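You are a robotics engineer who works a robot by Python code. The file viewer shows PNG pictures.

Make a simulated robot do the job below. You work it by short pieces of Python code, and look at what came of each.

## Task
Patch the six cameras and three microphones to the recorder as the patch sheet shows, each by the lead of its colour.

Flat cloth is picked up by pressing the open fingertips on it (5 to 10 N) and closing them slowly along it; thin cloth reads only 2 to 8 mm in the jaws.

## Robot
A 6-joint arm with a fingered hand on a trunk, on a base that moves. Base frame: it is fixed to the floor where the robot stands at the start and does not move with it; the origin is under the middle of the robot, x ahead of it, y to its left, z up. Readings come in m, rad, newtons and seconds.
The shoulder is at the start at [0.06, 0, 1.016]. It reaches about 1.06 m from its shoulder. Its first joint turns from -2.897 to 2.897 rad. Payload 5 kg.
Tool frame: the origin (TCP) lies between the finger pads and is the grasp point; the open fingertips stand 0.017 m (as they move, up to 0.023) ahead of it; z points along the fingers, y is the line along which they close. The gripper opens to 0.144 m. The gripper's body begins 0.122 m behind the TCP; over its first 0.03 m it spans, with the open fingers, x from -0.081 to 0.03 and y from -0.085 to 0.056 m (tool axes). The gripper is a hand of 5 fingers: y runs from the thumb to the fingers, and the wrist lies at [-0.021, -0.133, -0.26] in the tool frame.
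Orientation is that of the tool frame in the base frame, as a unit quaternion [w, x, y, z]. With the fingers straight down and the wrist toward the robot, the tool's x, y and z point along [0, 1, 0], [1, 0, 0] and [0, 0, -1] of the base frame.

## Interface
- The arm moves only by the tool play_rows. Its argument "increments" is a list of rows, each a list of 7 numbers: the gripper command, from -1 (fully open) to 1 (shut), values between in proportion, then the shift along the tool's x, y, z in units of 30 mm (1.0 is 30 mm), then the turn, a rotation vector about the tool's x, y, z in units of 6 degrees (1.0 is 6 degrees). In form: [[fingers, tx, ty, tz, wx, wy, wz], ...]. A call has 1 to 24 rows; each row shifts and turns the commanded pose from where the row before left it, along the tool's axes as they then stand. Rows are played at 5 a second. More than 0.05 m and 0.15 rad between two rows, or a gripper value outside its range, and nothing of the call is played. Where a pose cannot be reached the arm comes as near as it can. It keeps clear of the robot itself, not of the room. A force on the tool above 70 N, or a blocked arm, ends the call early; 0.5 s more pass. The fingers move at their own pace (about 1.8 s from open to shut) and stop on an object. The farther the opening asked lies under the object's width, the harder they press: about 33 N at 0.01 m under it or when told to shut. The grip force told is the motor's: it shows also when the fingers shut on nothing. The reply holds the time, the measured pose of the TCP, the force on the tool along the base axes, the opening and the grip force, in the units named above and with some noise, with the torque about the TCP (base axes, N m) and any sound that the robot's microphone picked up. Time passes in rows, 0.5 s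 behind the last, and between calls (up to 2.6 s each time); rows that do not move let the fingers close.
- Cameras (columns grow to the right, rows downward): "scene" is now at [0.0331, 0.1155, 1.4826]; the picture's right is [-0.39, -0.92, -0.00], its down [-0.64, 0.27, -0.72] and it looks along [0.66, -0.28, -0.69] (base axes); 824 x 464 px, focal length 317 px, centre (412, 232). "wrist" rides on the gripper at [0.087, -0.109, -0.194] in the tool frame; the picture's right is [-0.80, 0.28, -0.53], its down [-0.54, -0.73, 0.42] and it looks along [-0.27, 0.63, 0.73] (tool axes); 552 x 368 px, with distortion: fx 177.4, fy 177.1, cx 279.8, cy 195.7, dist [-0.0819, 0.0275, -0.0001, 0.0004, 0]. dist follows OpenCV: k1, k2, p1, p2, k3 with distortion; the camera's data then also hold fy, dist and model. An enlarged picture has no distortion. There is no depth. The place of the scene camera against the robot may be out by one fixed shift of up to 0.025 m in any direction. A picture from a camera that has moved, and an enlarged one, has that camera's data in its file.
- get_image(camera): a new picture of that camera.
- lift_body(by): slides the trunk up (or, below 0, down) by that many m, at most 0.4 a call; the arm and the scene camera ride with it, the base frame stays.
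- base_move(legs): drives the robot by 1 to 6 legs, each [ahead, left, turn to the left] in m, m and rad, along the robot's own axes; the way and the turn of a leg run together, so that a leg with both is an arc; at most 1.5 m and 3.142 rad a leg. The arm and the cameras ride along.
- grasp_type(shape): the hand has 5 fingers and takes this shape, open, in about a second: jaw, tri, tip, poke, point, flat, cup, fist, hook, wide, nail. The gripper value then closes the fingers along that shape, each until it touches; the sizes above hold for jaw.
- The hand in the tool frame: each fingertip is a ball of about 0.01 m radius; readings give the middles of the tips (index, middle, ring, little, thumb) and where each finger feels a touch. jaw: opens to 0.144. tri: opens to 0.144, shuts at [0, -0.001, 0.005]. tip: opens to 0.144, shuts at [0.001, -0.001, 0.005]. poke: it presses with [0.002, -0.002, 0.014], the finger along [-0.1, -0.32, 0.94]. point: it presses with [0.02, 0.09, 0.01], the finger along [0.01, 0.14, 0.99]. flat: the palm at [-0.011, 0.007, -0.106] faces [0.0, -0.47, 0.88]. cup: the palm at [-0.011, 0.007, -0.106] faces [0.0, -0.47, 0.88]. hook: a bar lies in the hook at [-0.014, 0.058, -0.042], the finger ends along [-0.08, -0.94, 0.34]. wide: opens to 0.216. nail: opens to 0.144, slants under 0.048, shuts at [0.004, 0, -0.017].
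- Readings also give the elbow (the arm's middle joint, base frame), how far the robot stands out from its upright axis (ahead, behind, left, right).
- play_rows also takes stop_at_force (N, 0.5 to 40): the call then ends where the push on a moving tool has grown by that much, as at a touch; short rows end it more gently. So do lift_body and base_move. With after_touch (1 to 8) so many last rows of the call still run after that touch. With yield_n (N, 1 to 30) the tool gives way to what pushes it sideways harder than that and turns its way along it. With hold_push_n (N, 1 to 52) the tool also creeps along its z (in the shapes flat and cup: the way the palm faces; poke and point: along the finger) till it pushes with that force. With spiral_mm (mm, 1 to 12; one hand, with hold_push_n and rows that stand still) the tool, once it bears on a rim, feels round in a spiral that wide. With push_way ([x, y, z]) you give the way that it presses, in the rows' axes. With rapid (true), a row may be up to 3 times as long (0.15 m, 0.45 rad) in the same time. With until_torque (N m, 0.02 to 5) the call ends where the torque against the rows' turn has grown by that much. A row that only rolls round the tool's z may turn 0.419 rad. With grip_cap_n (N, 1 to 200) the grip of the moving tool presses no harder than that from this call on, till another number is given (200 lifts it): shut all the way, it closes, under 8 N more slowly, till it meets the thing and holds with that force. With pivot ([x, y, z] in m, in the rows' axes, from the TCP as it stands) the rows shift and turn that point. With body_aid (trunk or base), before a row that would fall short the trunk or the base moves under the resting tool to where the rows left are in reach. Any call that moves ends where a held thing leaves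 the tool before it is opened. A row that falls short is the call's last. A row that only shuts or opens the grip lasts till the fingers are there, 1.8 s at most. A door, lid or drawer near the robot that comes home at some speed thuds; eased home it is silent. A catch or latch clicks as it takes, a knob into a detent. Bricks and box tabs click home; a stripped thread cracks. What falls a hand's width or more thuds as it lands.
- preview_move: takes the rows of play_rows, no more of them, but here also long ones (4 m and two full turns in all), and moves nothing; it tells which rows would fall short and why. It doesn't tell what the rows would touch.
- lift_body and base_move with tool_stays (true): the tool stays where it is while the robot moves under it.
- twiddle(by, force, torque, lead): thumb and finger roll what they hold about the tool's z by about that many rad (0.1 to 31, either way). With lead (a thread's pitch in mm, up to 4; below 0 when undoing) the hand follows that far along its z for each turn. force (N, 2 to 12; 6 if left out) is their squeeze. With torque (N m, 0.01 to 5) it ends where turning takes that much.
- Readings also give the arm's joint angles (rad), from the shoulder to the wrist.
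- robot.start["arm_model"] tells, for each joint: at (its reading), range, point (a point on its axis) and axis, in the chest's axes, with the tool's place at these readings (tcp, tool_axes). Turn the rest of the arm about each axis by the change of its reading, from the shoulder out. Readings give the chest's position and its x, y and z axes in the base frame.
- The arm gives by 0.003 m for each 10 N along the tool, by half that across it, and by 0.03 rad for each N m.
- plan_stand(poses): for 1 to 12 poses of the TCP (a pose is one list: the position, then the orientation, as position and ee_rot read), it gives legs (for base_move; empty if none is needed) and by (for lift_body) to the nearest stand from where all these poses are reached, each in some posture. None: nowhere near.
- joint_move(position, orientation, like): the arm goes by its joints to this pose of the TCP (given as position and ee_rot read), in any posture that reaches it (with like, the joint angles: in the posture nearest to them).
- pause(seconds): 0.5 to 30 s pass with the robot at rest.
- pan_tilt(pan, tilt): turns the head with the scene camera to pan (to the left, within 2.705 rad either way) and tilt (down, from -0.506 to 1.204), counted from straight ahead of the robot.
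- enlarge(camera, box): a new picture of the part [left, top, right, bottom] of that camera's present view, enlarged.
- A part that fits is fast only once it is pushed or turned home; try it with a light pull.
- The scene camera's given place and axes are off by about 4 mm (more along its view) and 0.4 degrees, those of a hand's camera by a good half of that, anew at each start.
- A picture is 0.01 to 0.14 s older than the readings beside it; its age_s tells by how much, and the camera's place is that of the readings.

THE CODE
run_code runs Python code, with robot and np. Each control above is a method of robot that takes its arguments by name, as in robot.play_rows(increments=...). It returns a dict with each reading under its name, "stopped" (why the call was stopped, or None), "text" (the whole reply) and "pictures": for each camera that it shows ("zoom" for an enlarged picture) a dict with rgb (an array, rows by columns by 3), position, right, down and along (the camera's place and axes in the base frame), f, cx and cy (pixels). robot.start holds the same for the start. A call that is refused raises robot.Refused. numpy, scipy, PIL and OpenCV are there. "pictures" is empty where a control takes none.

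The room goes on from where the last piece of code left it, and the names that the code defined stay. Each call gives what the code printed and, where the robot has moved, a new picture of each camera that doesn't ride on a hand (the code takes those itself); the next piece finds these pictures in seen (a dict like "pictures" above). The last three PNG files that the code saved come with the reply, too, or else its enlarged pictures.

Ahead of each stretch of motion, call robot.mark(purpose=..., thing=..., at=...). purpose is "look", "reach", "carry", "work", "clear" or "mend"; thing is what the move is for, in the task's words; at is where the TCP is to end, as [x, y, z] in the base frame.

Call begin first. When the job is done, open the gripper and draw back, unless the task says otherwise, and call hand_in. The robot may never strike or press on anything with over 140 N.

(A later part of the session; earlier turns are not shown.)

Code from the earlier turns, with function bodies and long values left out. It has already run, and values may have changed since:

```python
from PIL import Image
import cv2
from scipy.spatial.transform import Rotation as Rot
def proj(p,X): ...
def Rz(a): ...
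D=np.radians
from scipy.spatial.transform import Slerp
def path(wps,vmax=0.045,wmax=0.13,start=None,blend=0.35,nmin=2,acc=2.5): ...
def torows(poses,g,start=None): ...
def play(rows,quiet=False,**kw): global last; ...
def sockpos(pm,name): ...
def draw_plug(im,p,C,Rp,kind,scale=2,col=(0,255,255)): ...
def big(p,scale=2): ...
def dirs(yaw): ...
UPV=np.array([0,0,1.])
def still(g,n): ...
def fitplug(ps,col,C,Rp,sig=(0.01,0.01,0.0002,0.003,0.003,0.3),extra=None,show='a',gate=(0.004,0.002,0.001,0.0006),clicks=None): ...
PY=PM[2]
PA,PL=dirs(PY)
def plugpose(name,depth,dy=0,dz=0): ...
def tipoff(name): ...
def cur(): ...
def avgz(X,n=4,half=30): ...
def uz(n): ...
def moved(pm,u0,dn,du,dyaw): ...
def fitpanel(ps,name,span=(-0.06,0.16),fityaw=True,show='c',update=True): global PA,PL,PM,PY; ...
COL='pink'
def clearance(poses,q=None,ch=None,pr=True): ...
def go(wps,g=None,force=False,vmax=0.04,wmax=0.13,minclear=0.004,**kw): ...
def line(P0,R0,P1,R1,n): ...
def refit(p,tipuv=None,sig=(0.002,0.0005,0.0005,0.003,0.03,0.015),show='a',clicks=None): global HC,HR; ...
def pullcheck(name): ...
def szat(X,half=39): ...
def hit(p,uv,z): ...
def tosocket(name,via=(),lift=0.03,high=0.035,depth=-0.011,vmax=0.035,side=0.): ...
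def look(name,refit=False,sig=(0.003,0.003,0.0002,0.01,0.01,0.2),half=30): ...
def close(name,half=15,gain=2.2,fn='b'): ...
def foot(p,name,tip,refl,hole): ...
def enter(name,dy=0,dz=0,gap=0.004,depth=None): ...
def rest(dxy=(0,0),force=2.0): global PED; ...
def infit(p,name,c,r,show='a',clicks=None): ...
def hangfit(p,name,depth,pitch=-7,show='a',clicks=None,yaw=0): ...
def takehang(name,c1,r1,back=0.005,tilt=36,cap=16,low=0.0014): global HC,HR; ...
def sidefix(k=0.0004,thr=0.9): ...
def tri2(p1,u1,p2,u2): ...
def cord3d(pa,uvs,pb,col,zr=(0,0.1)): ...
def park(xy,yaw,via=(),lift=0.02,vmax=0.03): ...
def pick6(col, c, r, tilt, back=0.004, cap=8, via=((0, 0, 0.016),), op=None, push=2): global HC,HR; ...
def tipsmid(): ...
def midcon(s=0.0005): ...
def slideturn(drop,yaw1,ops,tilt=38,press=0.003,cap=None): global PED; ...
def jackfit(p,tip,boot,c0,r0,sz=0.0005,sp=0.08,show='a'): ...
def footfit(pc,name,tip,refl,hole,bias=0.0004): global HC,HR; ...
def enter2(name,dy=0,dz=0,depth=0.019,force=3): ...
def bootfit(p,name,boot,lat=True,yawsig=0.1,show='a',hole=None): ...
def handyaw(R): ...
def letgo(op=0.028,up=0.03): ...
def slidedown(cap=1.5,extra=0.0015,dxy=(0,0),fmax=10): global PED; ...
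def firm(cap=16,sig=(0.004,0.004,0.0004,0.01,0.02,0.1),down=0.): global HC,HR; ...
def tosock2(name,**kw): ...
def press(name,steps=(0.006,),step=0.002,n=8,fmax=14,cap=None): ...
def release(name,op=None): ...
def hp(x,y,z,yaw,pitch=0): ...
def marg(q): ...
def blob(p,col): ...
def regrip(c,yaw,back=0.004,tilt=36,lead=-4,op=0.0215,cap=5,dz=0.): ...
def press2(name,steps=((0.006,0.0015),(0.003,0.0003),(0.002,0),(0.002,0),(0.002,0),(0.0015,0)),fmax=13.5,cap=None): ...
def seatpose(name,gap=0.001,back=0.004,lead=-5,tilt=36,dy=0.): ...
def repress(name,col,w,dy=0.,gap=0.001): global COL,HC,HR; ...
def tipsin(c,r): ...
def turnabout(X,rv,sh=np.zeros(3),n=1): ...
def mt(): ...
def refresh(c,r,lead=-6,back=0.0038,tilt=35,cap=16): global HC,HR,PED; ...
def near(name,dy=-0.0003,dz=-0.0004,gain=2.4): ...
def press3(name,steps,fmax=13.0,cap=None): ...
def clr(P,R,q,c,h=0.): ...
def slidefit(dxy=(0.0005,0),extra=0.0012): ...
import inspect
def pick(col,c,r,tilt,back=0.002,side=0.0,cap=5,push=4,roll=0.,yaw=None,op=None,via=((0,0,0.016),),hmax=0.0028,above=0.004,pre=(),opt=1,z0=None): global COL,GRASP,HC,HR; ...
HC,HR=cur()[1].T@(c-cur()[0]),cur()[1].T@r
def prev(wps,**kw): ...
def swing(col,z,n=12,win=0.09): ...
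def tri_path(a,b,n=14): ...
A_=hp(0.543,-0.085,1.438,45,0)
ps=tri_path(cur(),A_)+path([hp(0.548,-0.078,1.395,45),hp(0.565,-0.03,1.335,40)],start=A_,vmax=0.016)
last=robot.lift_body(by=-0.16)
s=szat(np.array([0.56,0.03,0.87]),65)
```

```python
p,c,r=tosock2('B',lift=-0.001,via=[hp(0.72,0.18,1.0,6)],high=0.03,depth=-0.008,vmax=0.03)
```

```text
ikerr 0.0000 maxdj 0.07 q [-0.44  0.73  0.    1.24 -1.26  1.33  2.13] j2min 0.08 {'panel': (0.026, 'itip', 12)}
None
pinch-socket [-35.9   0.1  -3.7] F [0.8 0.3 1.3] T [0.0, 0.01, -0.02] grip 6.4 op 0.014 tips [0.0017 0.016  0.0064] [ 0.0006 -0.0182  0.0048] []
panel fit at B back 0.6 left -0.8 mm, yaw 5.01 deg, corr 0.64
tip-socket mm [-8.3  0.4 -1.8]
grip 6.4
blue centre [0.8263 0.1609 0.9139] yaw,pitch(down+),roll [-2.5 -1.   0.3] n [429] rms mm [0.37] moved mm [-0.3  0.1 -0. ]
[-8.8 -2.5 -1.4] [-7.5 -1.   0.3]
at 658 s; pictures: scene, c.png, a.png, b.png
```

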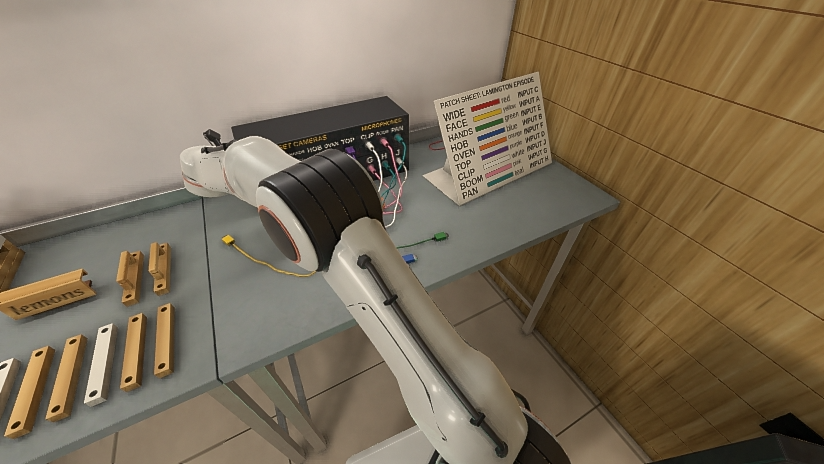

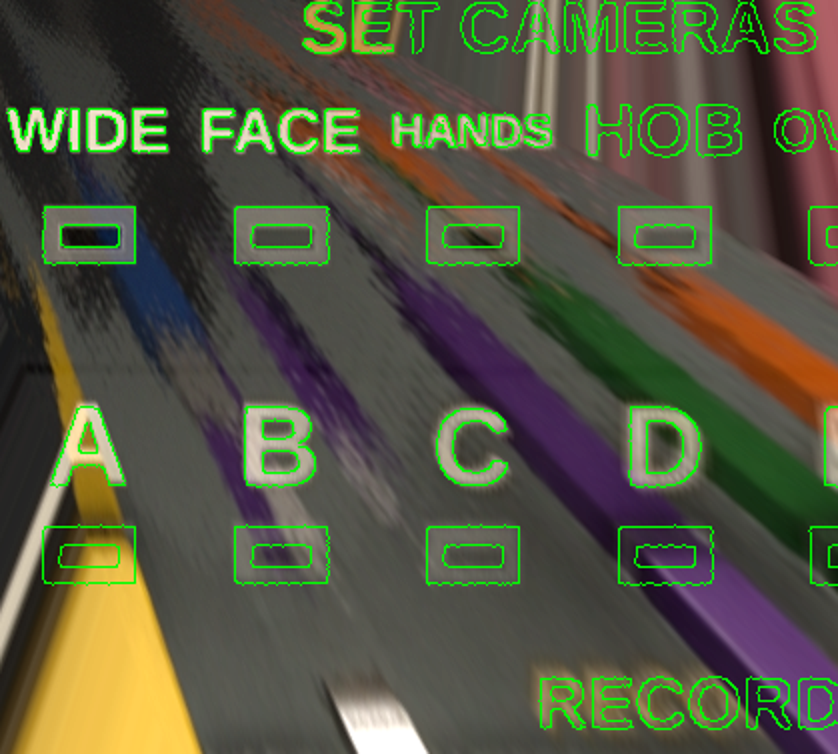

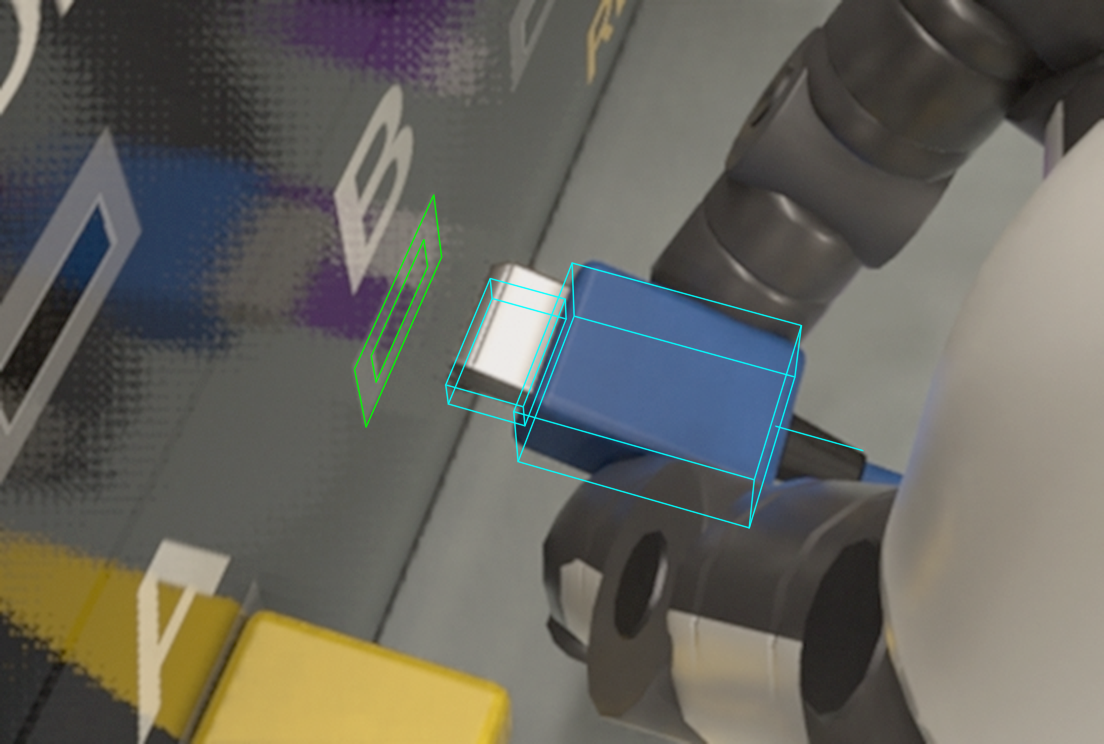

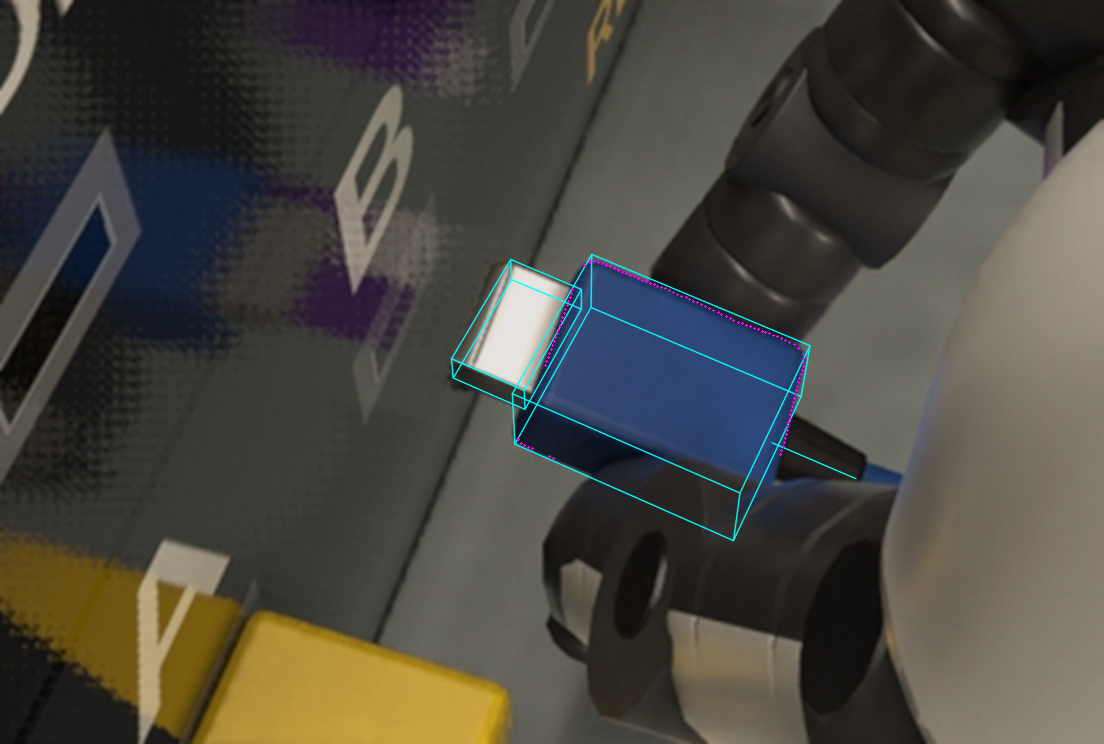

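```python
tipsin(c,r);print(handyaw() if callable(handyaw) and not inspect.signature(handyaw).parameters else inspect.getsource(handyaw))
pc=near('B')
P,R=cur();c,r=refit(pc,sig=(0.002,0.001,0.0004,0.03,0.02,0.1),show='a');print(tipoff('B').round(1),Rot.from_matrix(Rz(PY).T@r).as_euler('ZYX',degrees=True).round(1));tipsin(c,r)
```

```text
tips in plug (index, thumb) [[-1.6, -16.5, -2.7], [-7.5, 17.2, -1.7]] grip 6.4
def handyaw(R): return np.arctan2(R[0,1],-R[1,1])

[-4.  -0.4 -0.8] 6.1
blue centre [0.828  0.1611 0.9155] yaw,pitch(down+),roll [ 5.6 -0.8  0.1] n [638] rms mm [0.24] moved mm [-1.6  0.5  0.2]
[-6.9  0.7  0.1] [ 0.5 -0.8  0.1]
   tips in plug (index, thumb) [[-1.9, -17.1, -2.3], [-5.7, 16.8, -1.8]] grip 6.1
at 659 s; pictures: scene, b.png, a.png
```

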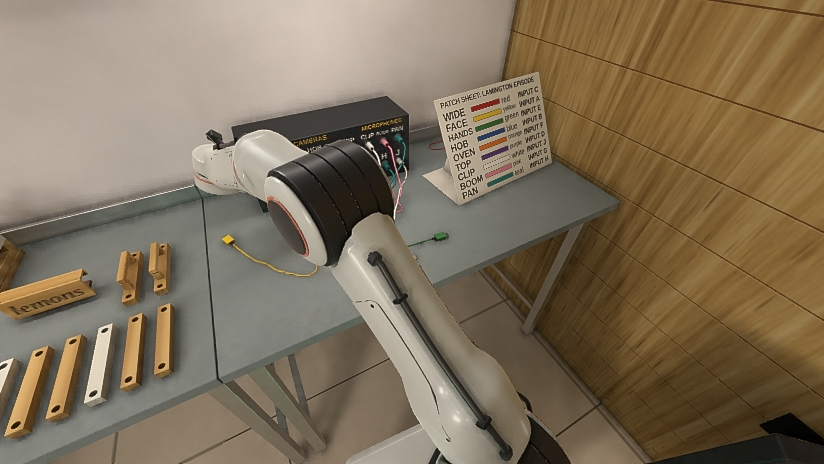

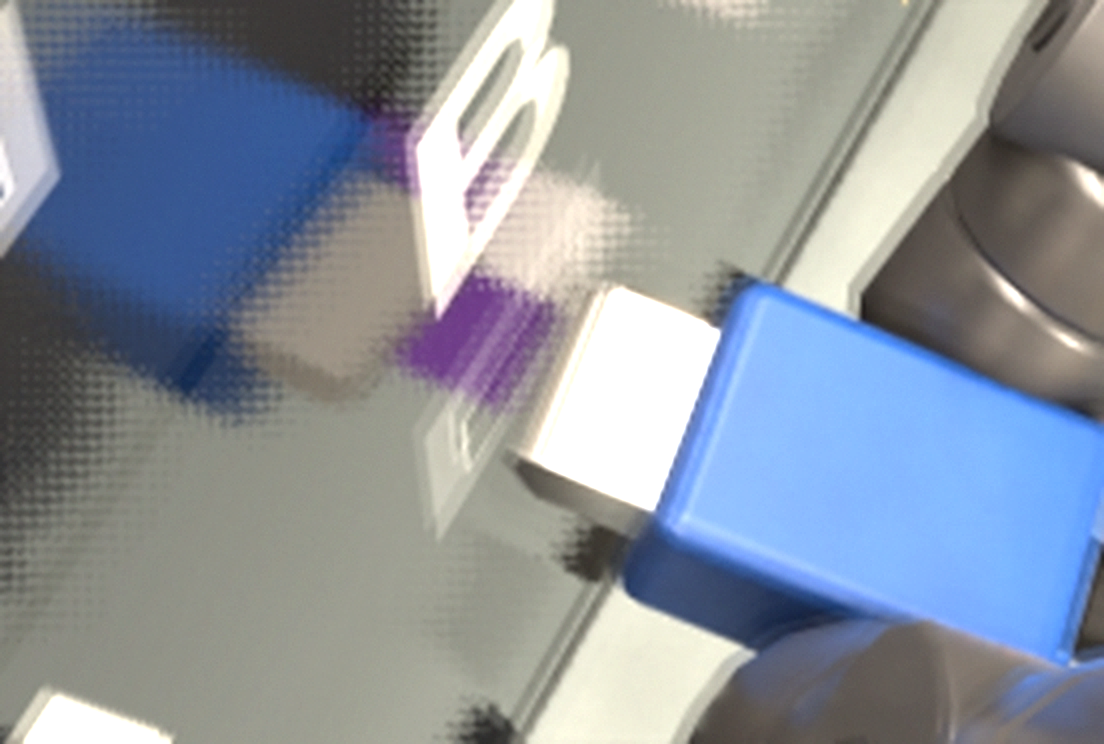

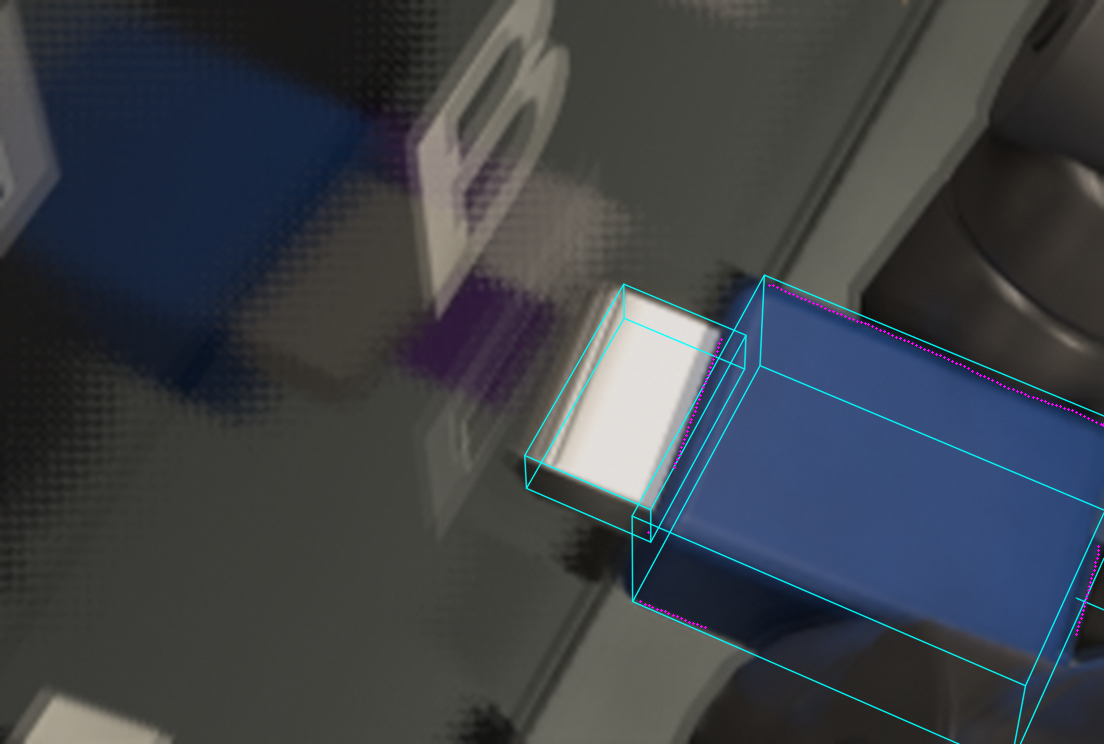

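```python
pc=close('B',half=17,gain=2.0,fn='b')
P,R=cur();c,r=fitplug(pc,COL,P+R@HC,R@HR,sig=(0.002,0.001,0.0004,0.03,0.02,0.1),gate=(0.002,0.001,0.0006),show=None);HC,HR=R.T@(c-P),R.T@r;print(tipoff('B').round(1))
im=np.clip(big(pc)*2.0,0,255).astype(np.uint8);draw_plug(im,pc,c,r,'h')
S=sockpos(PM,'B');M=np.eye(3)-2*np.outer(PA,PA);draw_plug(im,pc,S+M@(c-S),M@r,'h',col=(255,255,0))
for w_,h_ in((0.0152,0.0057),(0.023,0.014)):
    q_=np.array([S+PL*a*w_/2+UPV*b*h_/2 for a,b in((1,1),(1,-1),(-1,-1),(-1,1),(1,1))]);cv2.polylines(im,[np.round((proj(pc,q_)*2-0.5)*8).astype(np.int32)],False,(0,255,0),1,cv2.LINE_AA,3)
Image.fromarray(im).save('a.png');print(pc['position']-S)
```

```text
blue centre [0.8285 0.161  0.9157] yaw,pitch(down+),roll [ 6.7 -2.5  0.4] n [684] rms mm [0.24] moved mm [ 0.5 -0.1  0.1]
[-6.4  1.   1. ]
[-0.0772  0.0983  0.2155]
at 659 s; pictures: b.png, a.png
```

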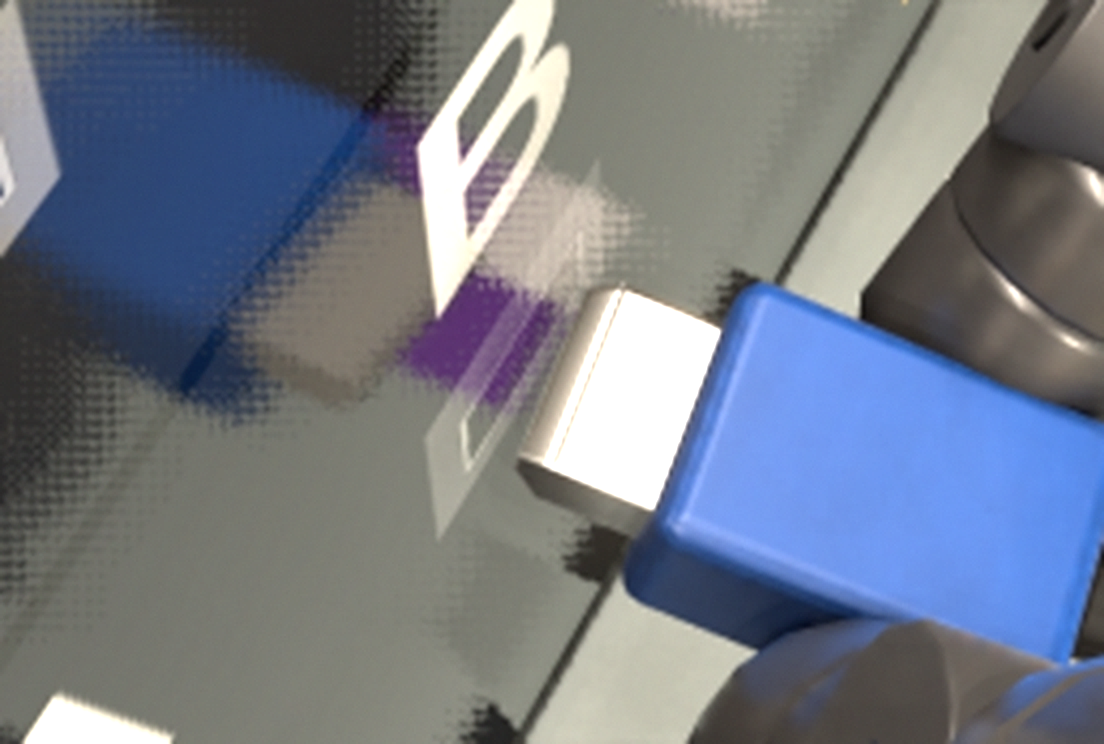

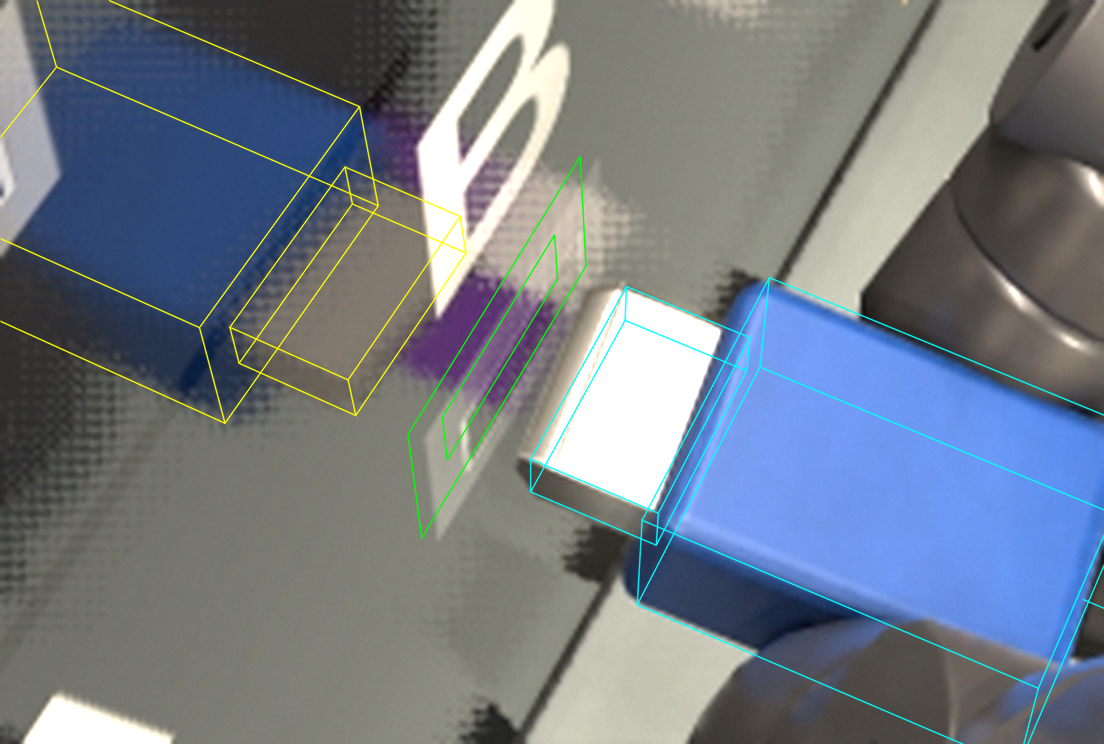

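```python
pz=avgz(sockpos(PM,'B')+0.04*UPV-0.025*PL,3,62);fitpanel(pz,'B',span=(-0.07,0.14),show='c')
p=avgz(sockpos(PM,'B')-0.018*PA,3,26);P,R=cur()
c,r=fitplug(p,COL,P+R@HC,R@HR,sig=(0.002,0.001,0.0004,0.03,0.03,0.1),gate=(0.002,0.001,0.0006),show='a');HC,HR=R.T@(c-P),R.T@r;print(tipoff('B').round(1));tipsin(c,r)
```

```text
panel fit at B back -1.2 left -0.1 mm, yaw 4.93 deg, corr 0.63
blue centre [0.8292 0.1613 0.9159] yaw,pitch(down+),roll [ 10.8 -10.3   0.6] n [659] rms mm [0.24] moved mm [0.7 0.1 0.2]
[-4.9  2.9  4.2]
   tips in plug (index, thumb) [[-5.1, -16.8, -1.6], [-5.6, 17.3, -1.4]] grip 6.1
at 659 s; pictures: c.png, a.png
```

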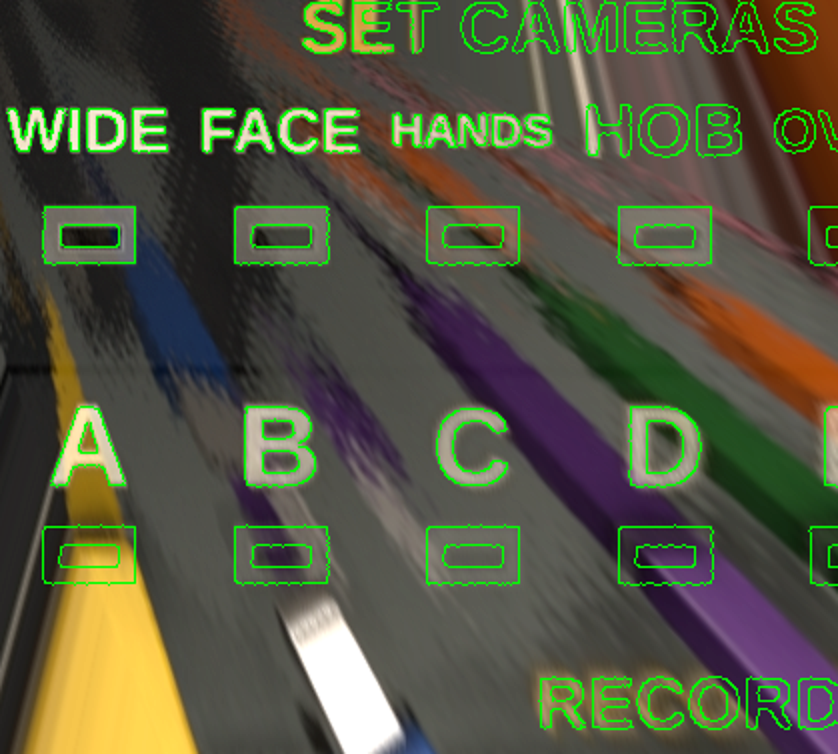

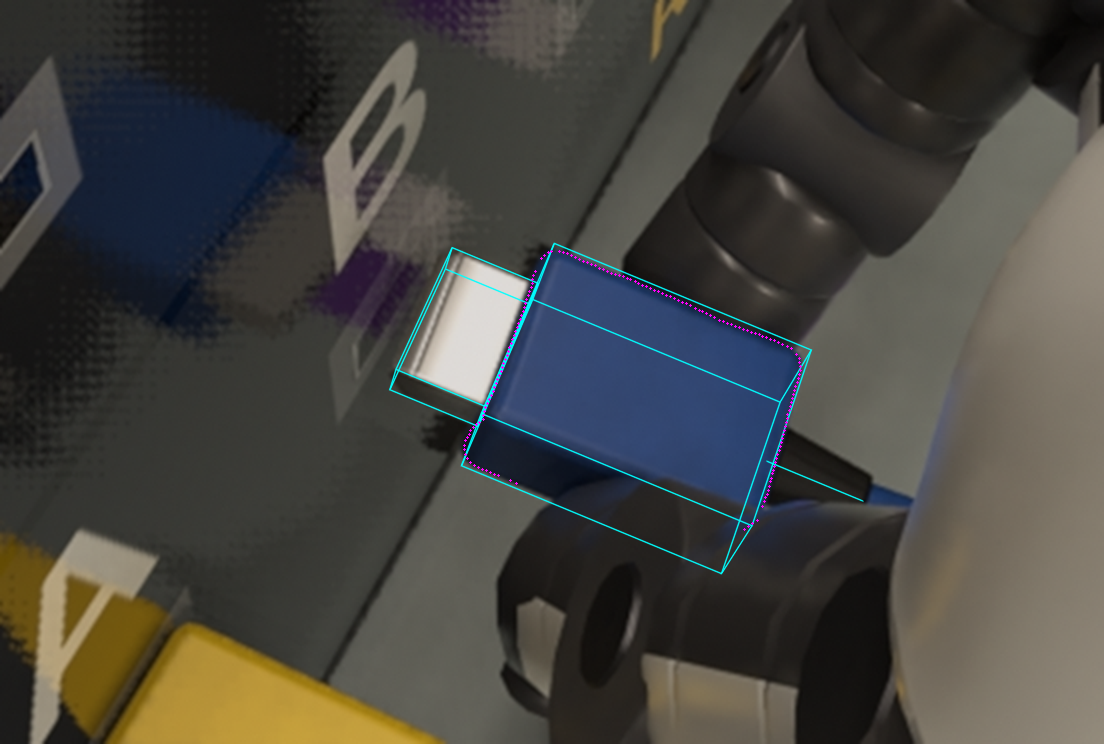

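```python
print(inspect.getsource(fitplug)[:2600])
def pivfit(p,t0,sigt=0.001,show='a',pitches=(0,-10,-20)):
    global HC,HR
    P,R=cur();T=np.array(last['fingertips'])[[0,4]]@R.T+P;t0=np.array(t0)/1000
    def extra(c,r):
        e=(T-c)@r-t0;return np.r_[e[:,[0,2]].ravel()/sigt,e[:,1].mean()/0.0007]*3
    res=[]
    for pt in pitches:
        r0=Rz(handyaw(R))@Rot.from_rotvec([0,D(pt),0]).as_matrix();c0=T.mean(0)-r0@t0.mean(0)
        c,r=fitplug(p,COL,c0,r0,sig=(0.004,0.004,0.004,0.1,0.5,0.2),extra=extra,gate=(0.003,0.0015,0.0007),show=show);tipsin(c,r);res.append((c,r))
    return res
res=pivfit(p,[[-6.2,-16.4,-1.6],[-6.6,18.2,-1.1]])
print(np.degrees(handyaw(cur()[1])))
```

```text
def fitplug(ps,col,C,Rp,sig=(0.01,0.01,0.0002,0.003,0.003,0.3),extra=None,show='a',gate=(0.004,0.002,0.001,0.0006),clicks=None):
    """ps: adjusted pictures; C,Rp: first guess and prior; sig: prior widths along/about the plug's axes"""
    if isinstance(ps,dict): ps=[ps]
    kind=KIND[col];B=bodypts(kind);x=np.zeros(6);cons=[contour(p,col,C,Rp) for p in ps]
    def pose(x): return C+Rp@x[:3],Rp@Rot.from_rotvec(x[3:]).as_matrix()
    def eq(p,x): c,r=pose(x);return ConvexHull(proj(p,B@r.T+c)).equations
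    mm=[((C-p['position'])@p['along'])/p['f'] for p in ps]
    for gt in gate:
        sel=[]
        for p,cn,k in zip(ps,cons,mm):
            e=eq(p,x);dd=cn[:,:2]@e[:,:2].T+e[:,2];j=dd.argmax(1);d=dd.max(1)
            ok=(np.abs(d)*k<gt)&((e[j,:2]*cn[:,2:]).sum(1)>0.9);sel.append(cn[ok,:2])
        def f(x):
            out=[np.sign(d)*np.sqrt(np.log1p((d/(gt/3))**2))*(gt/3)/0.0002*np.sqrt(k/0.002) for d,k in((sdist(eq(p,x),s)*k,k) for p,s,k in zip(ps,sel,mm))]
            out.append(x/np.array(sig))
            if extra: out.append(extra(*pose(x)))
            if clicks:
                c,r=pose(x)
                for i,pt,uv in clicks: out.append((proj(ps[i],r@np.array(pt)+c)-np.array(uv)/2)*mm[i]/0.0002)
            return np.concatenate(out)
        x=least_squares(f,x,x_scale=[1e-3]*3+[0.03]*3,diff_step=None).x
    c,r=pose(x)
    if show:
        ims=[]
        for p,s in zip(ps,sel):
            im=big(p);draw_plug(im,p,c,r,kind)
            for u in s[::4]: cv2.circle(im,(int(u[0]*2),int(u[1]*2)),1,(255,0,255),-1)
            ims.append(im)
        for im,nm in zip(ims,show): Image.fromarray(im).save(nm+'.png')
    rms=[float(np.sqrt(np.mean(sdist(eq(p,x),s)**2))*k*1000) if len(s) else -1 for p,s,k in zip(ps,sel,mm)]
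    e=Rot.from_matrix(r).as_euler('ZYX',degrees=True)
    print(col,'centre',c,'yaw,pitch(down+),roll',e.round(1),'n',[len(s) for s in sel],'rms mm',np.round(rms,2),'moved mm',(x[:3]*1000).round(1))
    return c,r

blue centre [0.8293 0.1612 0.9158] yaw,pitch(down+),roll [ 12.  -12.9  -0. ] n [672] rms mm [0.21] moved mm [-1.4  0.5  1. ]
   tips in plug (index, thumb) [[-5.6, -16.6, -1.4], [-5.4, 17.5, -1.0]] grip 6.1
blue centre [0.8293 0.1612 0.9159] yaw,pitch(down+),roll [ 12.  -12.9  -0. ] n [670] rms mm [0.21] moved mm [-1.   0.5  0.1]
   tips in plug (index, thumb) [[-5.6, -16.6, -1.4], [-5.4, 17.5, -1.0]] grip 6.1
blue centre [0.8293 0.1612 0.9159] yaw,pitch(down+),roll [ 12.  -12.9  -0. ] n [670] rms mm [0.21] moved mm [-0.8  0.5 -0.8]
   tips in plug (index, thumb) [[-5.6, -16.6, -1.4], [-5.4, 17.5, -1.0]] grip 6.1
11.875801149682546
at 659 s; pictures: a.png
```

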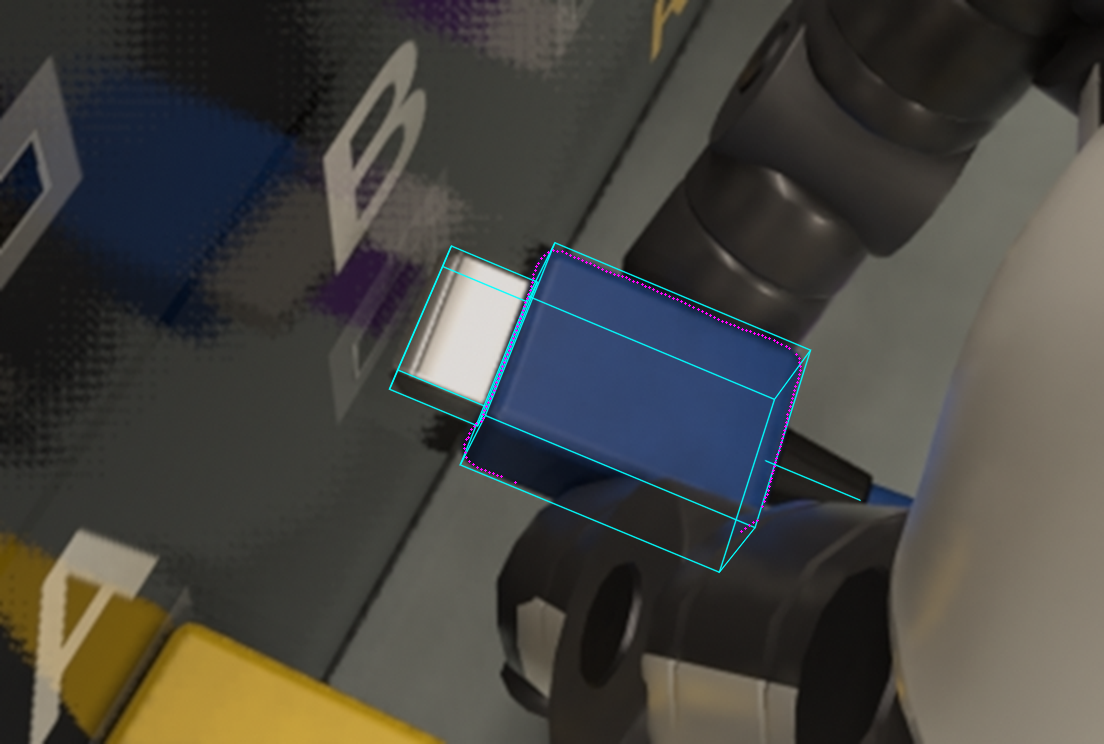

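```python
c,r=res[0];P,R=cur();HC,HR=R.T@(c-P),R.T@r;print('in-hand tilt',np.degrees(np.arcsin(HR[2,0])),tipoff('B'))
clearance([plugpose('B',-0.004)]);clearance([plugpose('B',0.005)]);clearance([plugpose('B',0.009)])
tp=plugpose('B',-0.0042,-0.0003,-0.0002);ps=line(P,R,*tp,3);best,we,q=clearance(ps)
if min(v[0] for v in best.values())>0.004:
    play(torows(ps,1)+still(1,1),quiet=True);print(tipoff('B').round(1),last['finger_force'])
    for i in range(3): robot.get_image(camera='wrist')
    pz=avgz(sockpos(PM,'B')+0.04*UPV-0.025*PL,3,62);fitpanel(pz,'B',span=(-0.07,0.14),show='c')
    p=avgz(sockpos(PM,'B')-0.014*PA,3,26);res=pivfit(p,[[-6.2,-16.4,-1.6],[-6.6,18.2,-1.1]],pitches=(0,))
    c,r=res[0];P,R=cur();HC,HR=R.T@(c-P),R.T@r;print(tipoff('B').round(1));pc=close('B',half=17,gain=2.0)
```

```text
in-hand tilt 16.73754266402894 [-5.1319  3.2667  5.1502]
ikerr 0.0000 maxdj 0.00 q [-0.41  0.91  0.    0.86 -1.21  1.67  1.63] j2min 0.91 {'panel': (0.022, 'itip', 0)}
ikerr 0.0000 maxdj 0.00 q [-0.4   0.95  0.    0.78 -1.22  1.69  1.59] j2min 0.95 {'panel': (0.013, 'itip', 0)}
ikerr 0.0000 maxdj 0.00 q [-0.4   0.97  0.    0.75 -1.23  1.71  1.58] j2min 0.97 {'panel': (0.009, 'itip', 0)}
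ikerr 0.0000 maxdj 0.18 q [-0.41  0.91  0.    0.86 -1.21  1.66  1.63] j2min 0.74 {'panel': (0.021, 'itip', 0)}
[-3.5 -0.9  0.3] 6.5
panel fit at B back 0.8 left 1.4 mm, yaw 5.06 deg, corr 0.05
blue centre [0.8304 0.1605 0.916 ] yaw,pitch(down+),roll [6.  0.5 0.3] n [656] rms mm [0.22] moved mm [-0.4 -0.  -0. ]
   tips in plug (index, thumb) [[-5.7, -16.0, -1.5], [-6.3, 18.1, -1.2]] grip 6.5
[-4.2 -1.2  0.1]
at 660 s; pictures: scene, c.png, a.png, b.png
```

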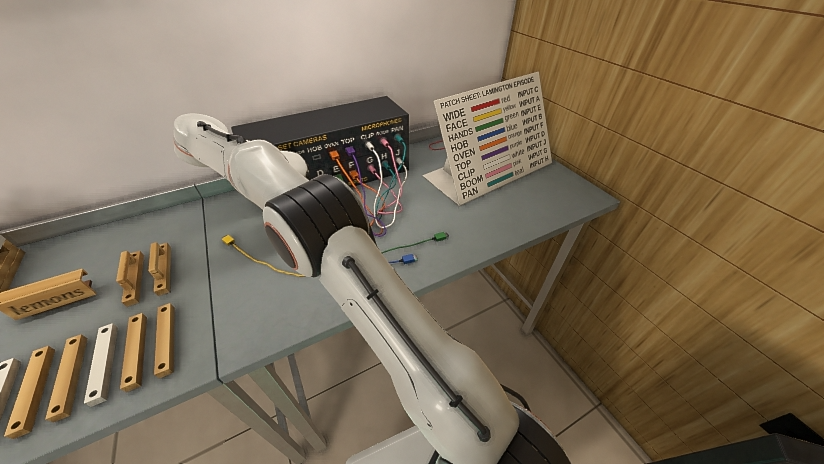

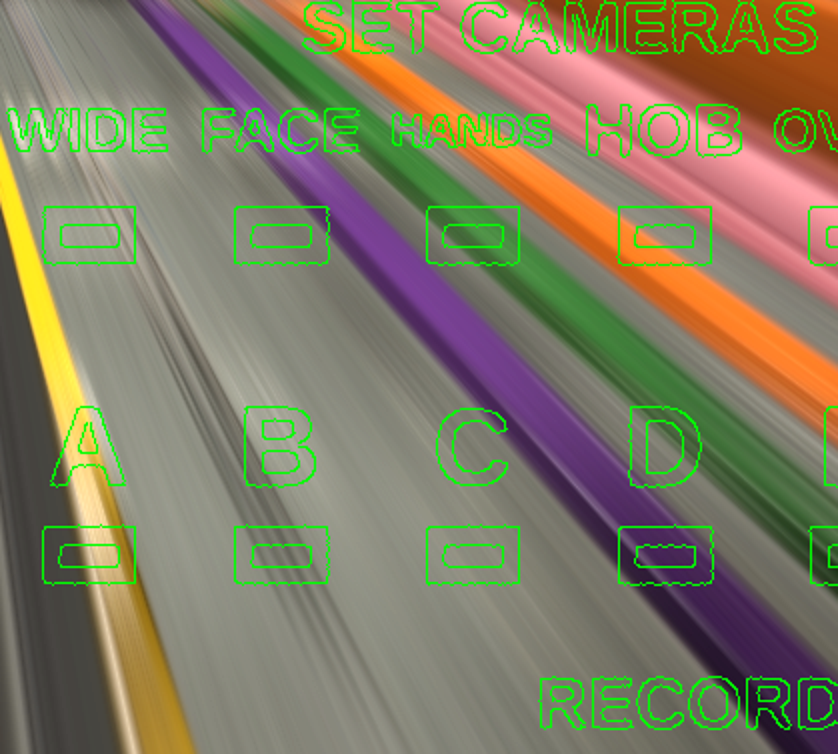

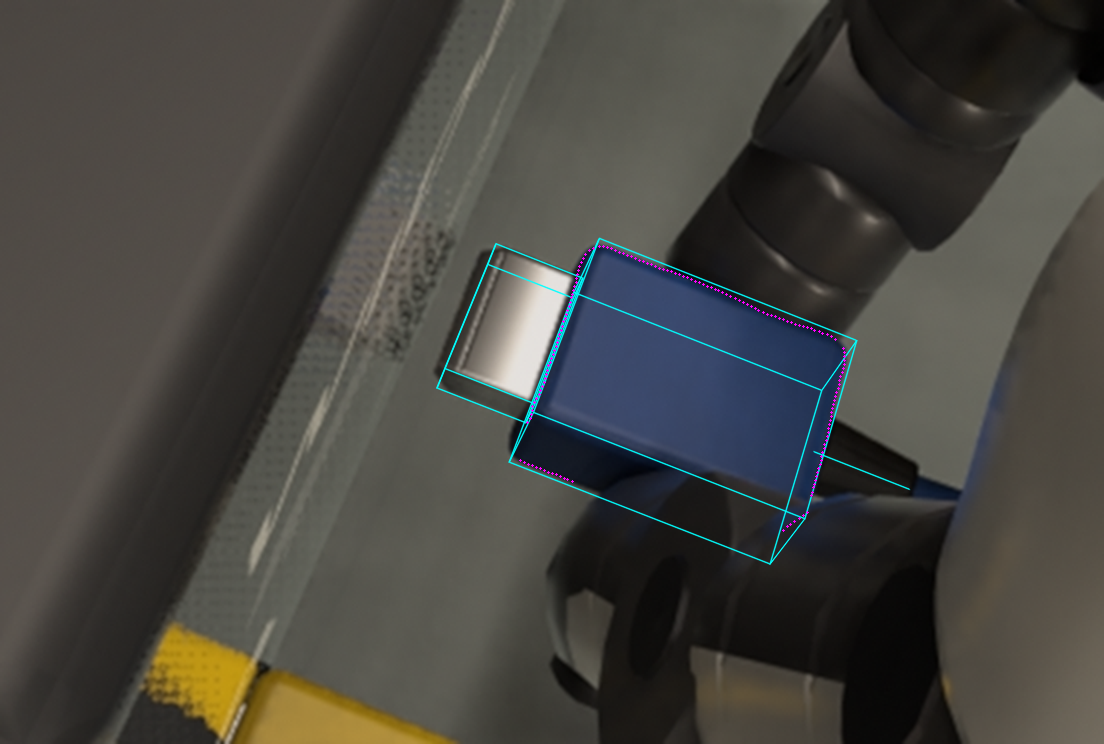

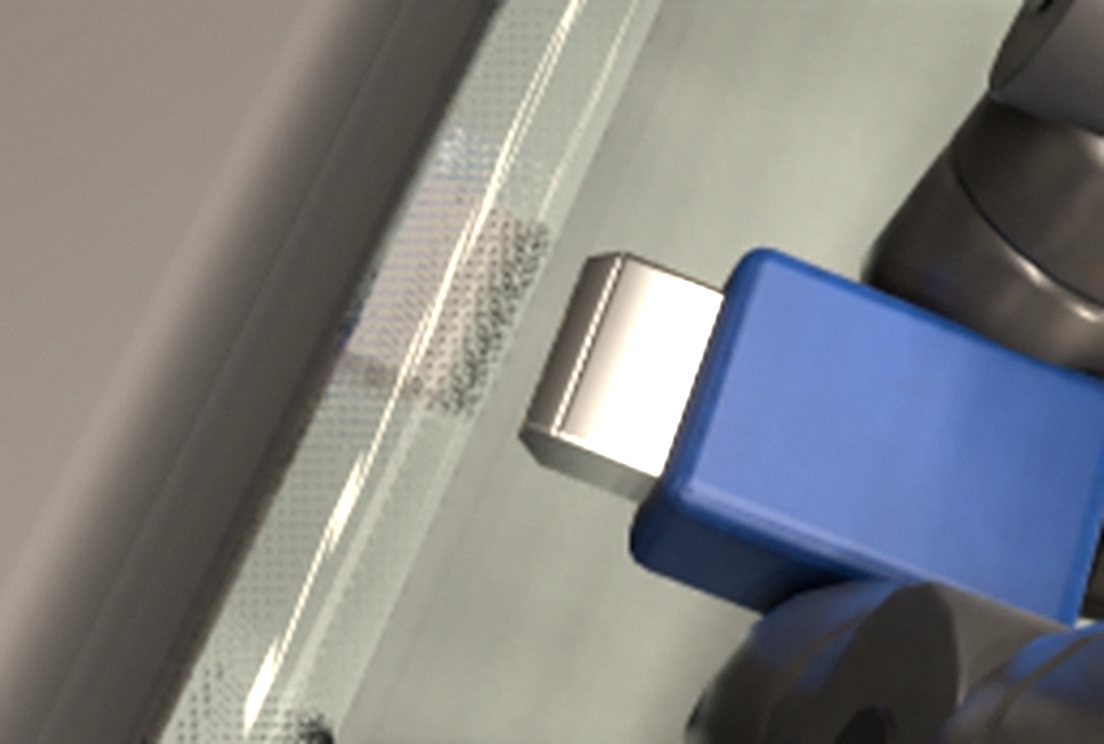

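```python
PM=moved(PM,uz('B')[0],-0.0008,-0.0014,D(4.93-5.06));PY=PM[2];PA,PL=dirs(PY);print(tipoff('B').round(1),np.degrees(PY))
r_=enter('B',-0.0003,0.0,gap=0.0036)
for i in range(2): robot.get_image(camera='wrist')
pc=close('B',half=20,gain=2.0)
```

```text
[-3.4  0.1  0.1] 4.933106731578023
True [ 1.2 -0.3 -0.4]
pinch-socket [-26.2   0.   -1.5] F [-1.5 -0.2 -0.5] T [0.02, 0.02, 0.01] grip 9.0 op 0.0139 tips [0.0008 0.0161 0.0058] [-0.0007 -0.0182  0.0045] []
at 662 s; pictures: scene, b.png
```

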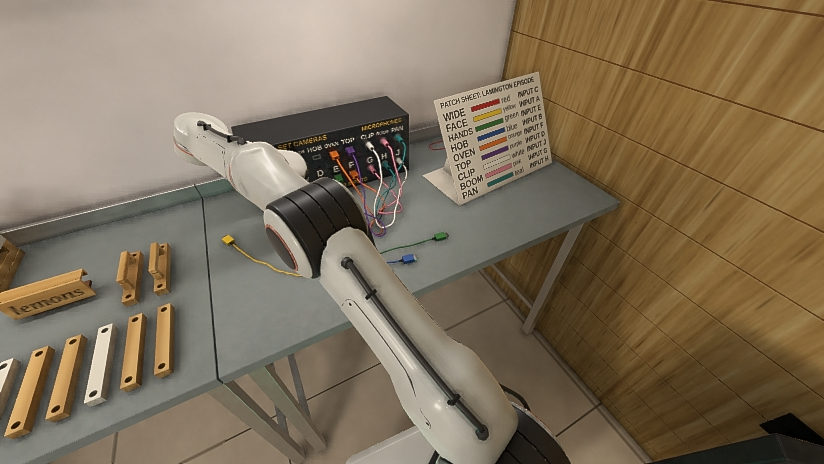

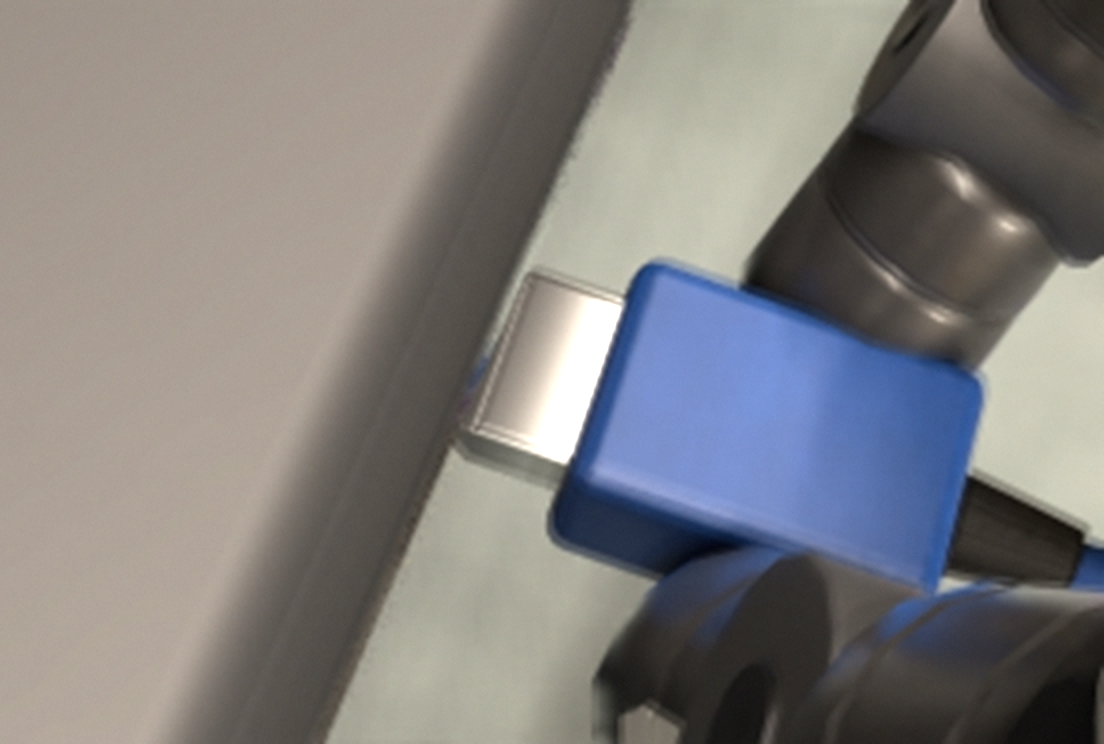

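```python
press3('B',((0.005,0.0005),),cap=16)
for i in range(3): robot.get_image(camera='wrist')
pc=close('B',half=20,gain=2.0)
```

```text
pinch-socket [-22.7   1.4  -1.4] F [-6.7 -1.3 -0.1] T [-0.02, 0.04, -0.07] grip 15.8 op 0.0128 tips [0.0018 0.0166 0.006 ] [-0.0009 -0.0171  0.004 ] []
NO SNAP [ 4.7  1.  -0.4]
at 663 s; pictures: scene, b.png
```

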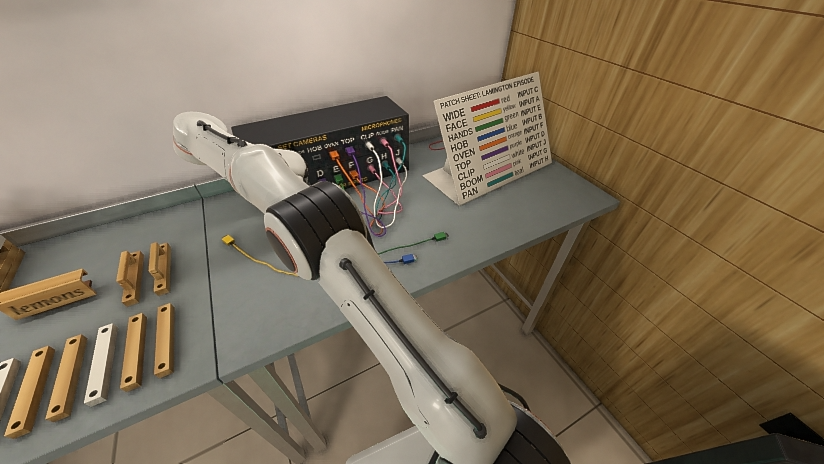

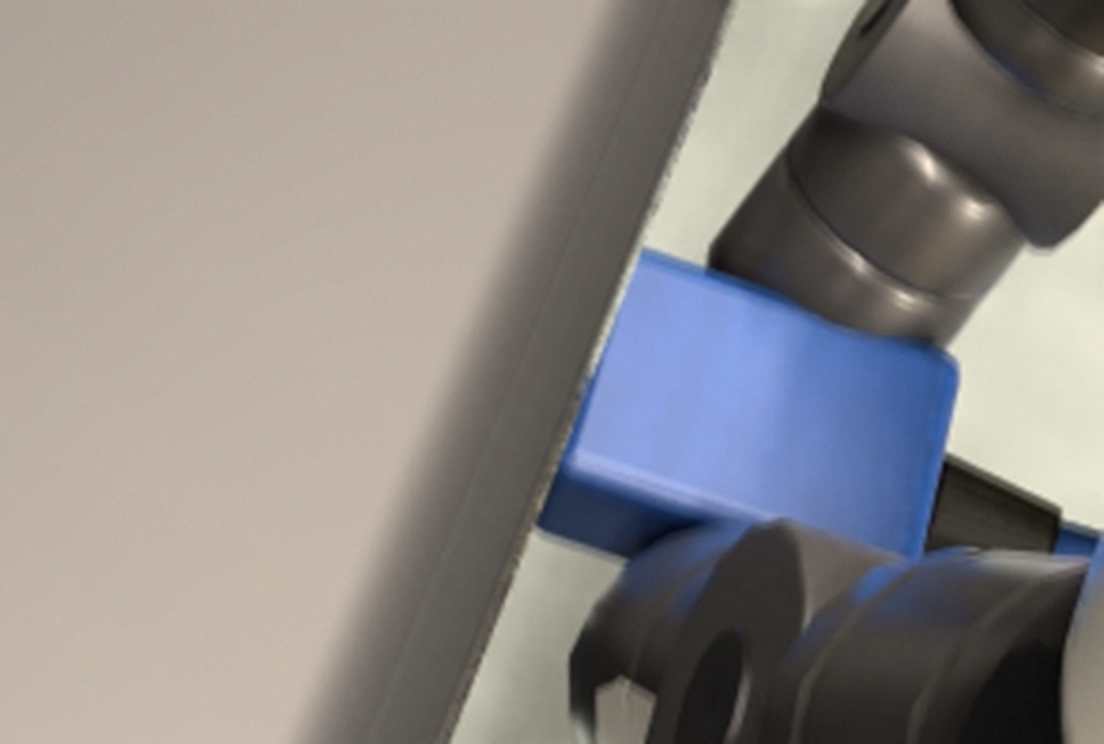

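```python
ok=press3('B',((0.0035,0.0002),(0.003,0.0),(0.002,0)))
```

```text
pinch-socket [-20.   -0.3  -2.1] F [-11.   -2.7  -1.1] T [-0.05, 0.04, -0.02] grip 16.1 op 0.0127 tips [0.001  0.0172 0.0061] [-0.0014 -0.017   0.0039] []
pinch-socket [-17.    0.2  -1.5] F [-11.4  -1.8  -1.1] T [-0.04, 0.02, -0.05] grip 15.8 op 0.0131 tips [0.001  0.0172 0.0061] [-0.0014 -0.017   0.0039] []
pinch-socket [-15.    0.   -1.6] F [-14.7  -0.6   0.9] T [-0.05, 0.05, -0.07] grip 15.7 op 0.0135 tips [0.0006 0.0164 0.006 ] [-0.0017 -0.0172  0.0027] ['heard: snap']
snap [12.4 -0.5 -0.7]
at 665 s; pictures: scene
```

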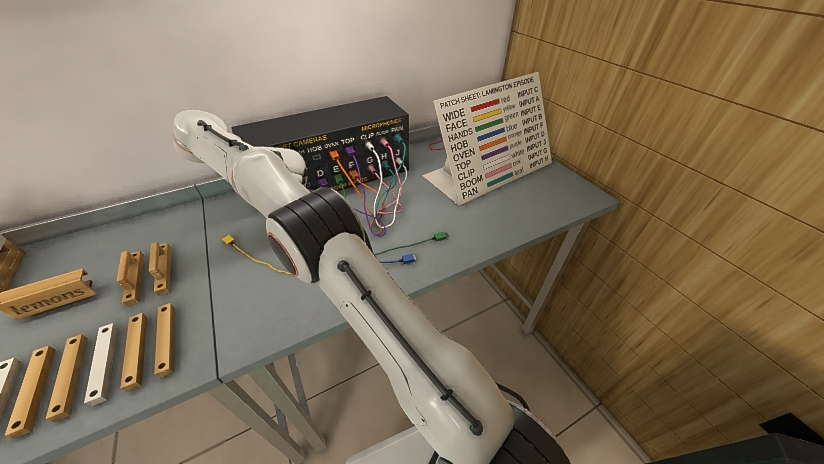

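```python
print(pullcheck('B'));print(tipoff('B').round(1))
```

```text
pinch-socket [-18.    1.3  -0.9] F [ 4.1  1.9 -2.2] T [-0.03, 0.0, 0.05] grip 16.2 op 0.0128 tips [0.001  0.0155 0.005 ] [ 0.0023 -0.0182  0.0041] []
True
[9.5 1.  0.2]
at 666 s; pictures: scene
```

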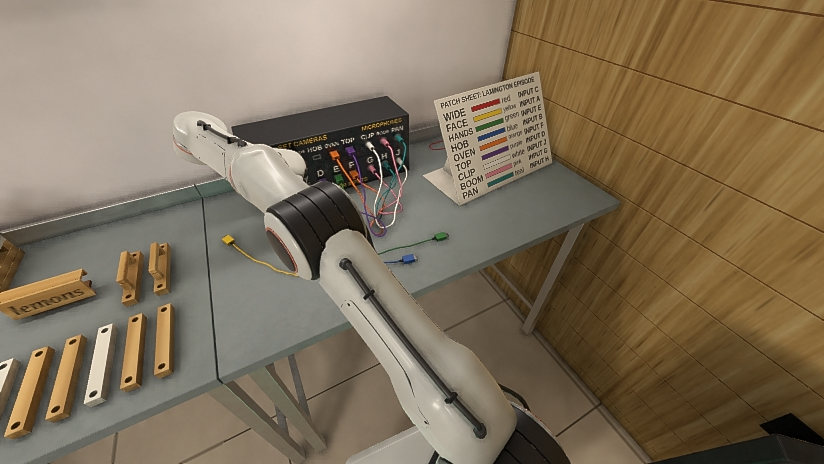

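```python
w=release('B',op=0.026)
r_=go([(w[0]-0.008*PA,w[1])],vmax=0.018,quiet=True)
for i in range(3): robot.get_image(camera='wrist')
p=avgz((sockpos(PM,'A')+sockpos(PM,'B'))/2-0.008*PA,3,30);Image.fromarray(np.clip(big(p)*1.8,0,255).astype(np.uint8)).save('a.png');print((p['position']-sockpos(PM,'B'))@PA)
```

```text
ikerr 0.0000 maxdj 0.03 q [-0.41  0.86  0.    0.85 -1.23  1.72  1.57] j2min 0.86 {'panel': (0.014, 'itip', 0)}
-0.0135122103965911
at 669 s; pictures: scene, a.png
```

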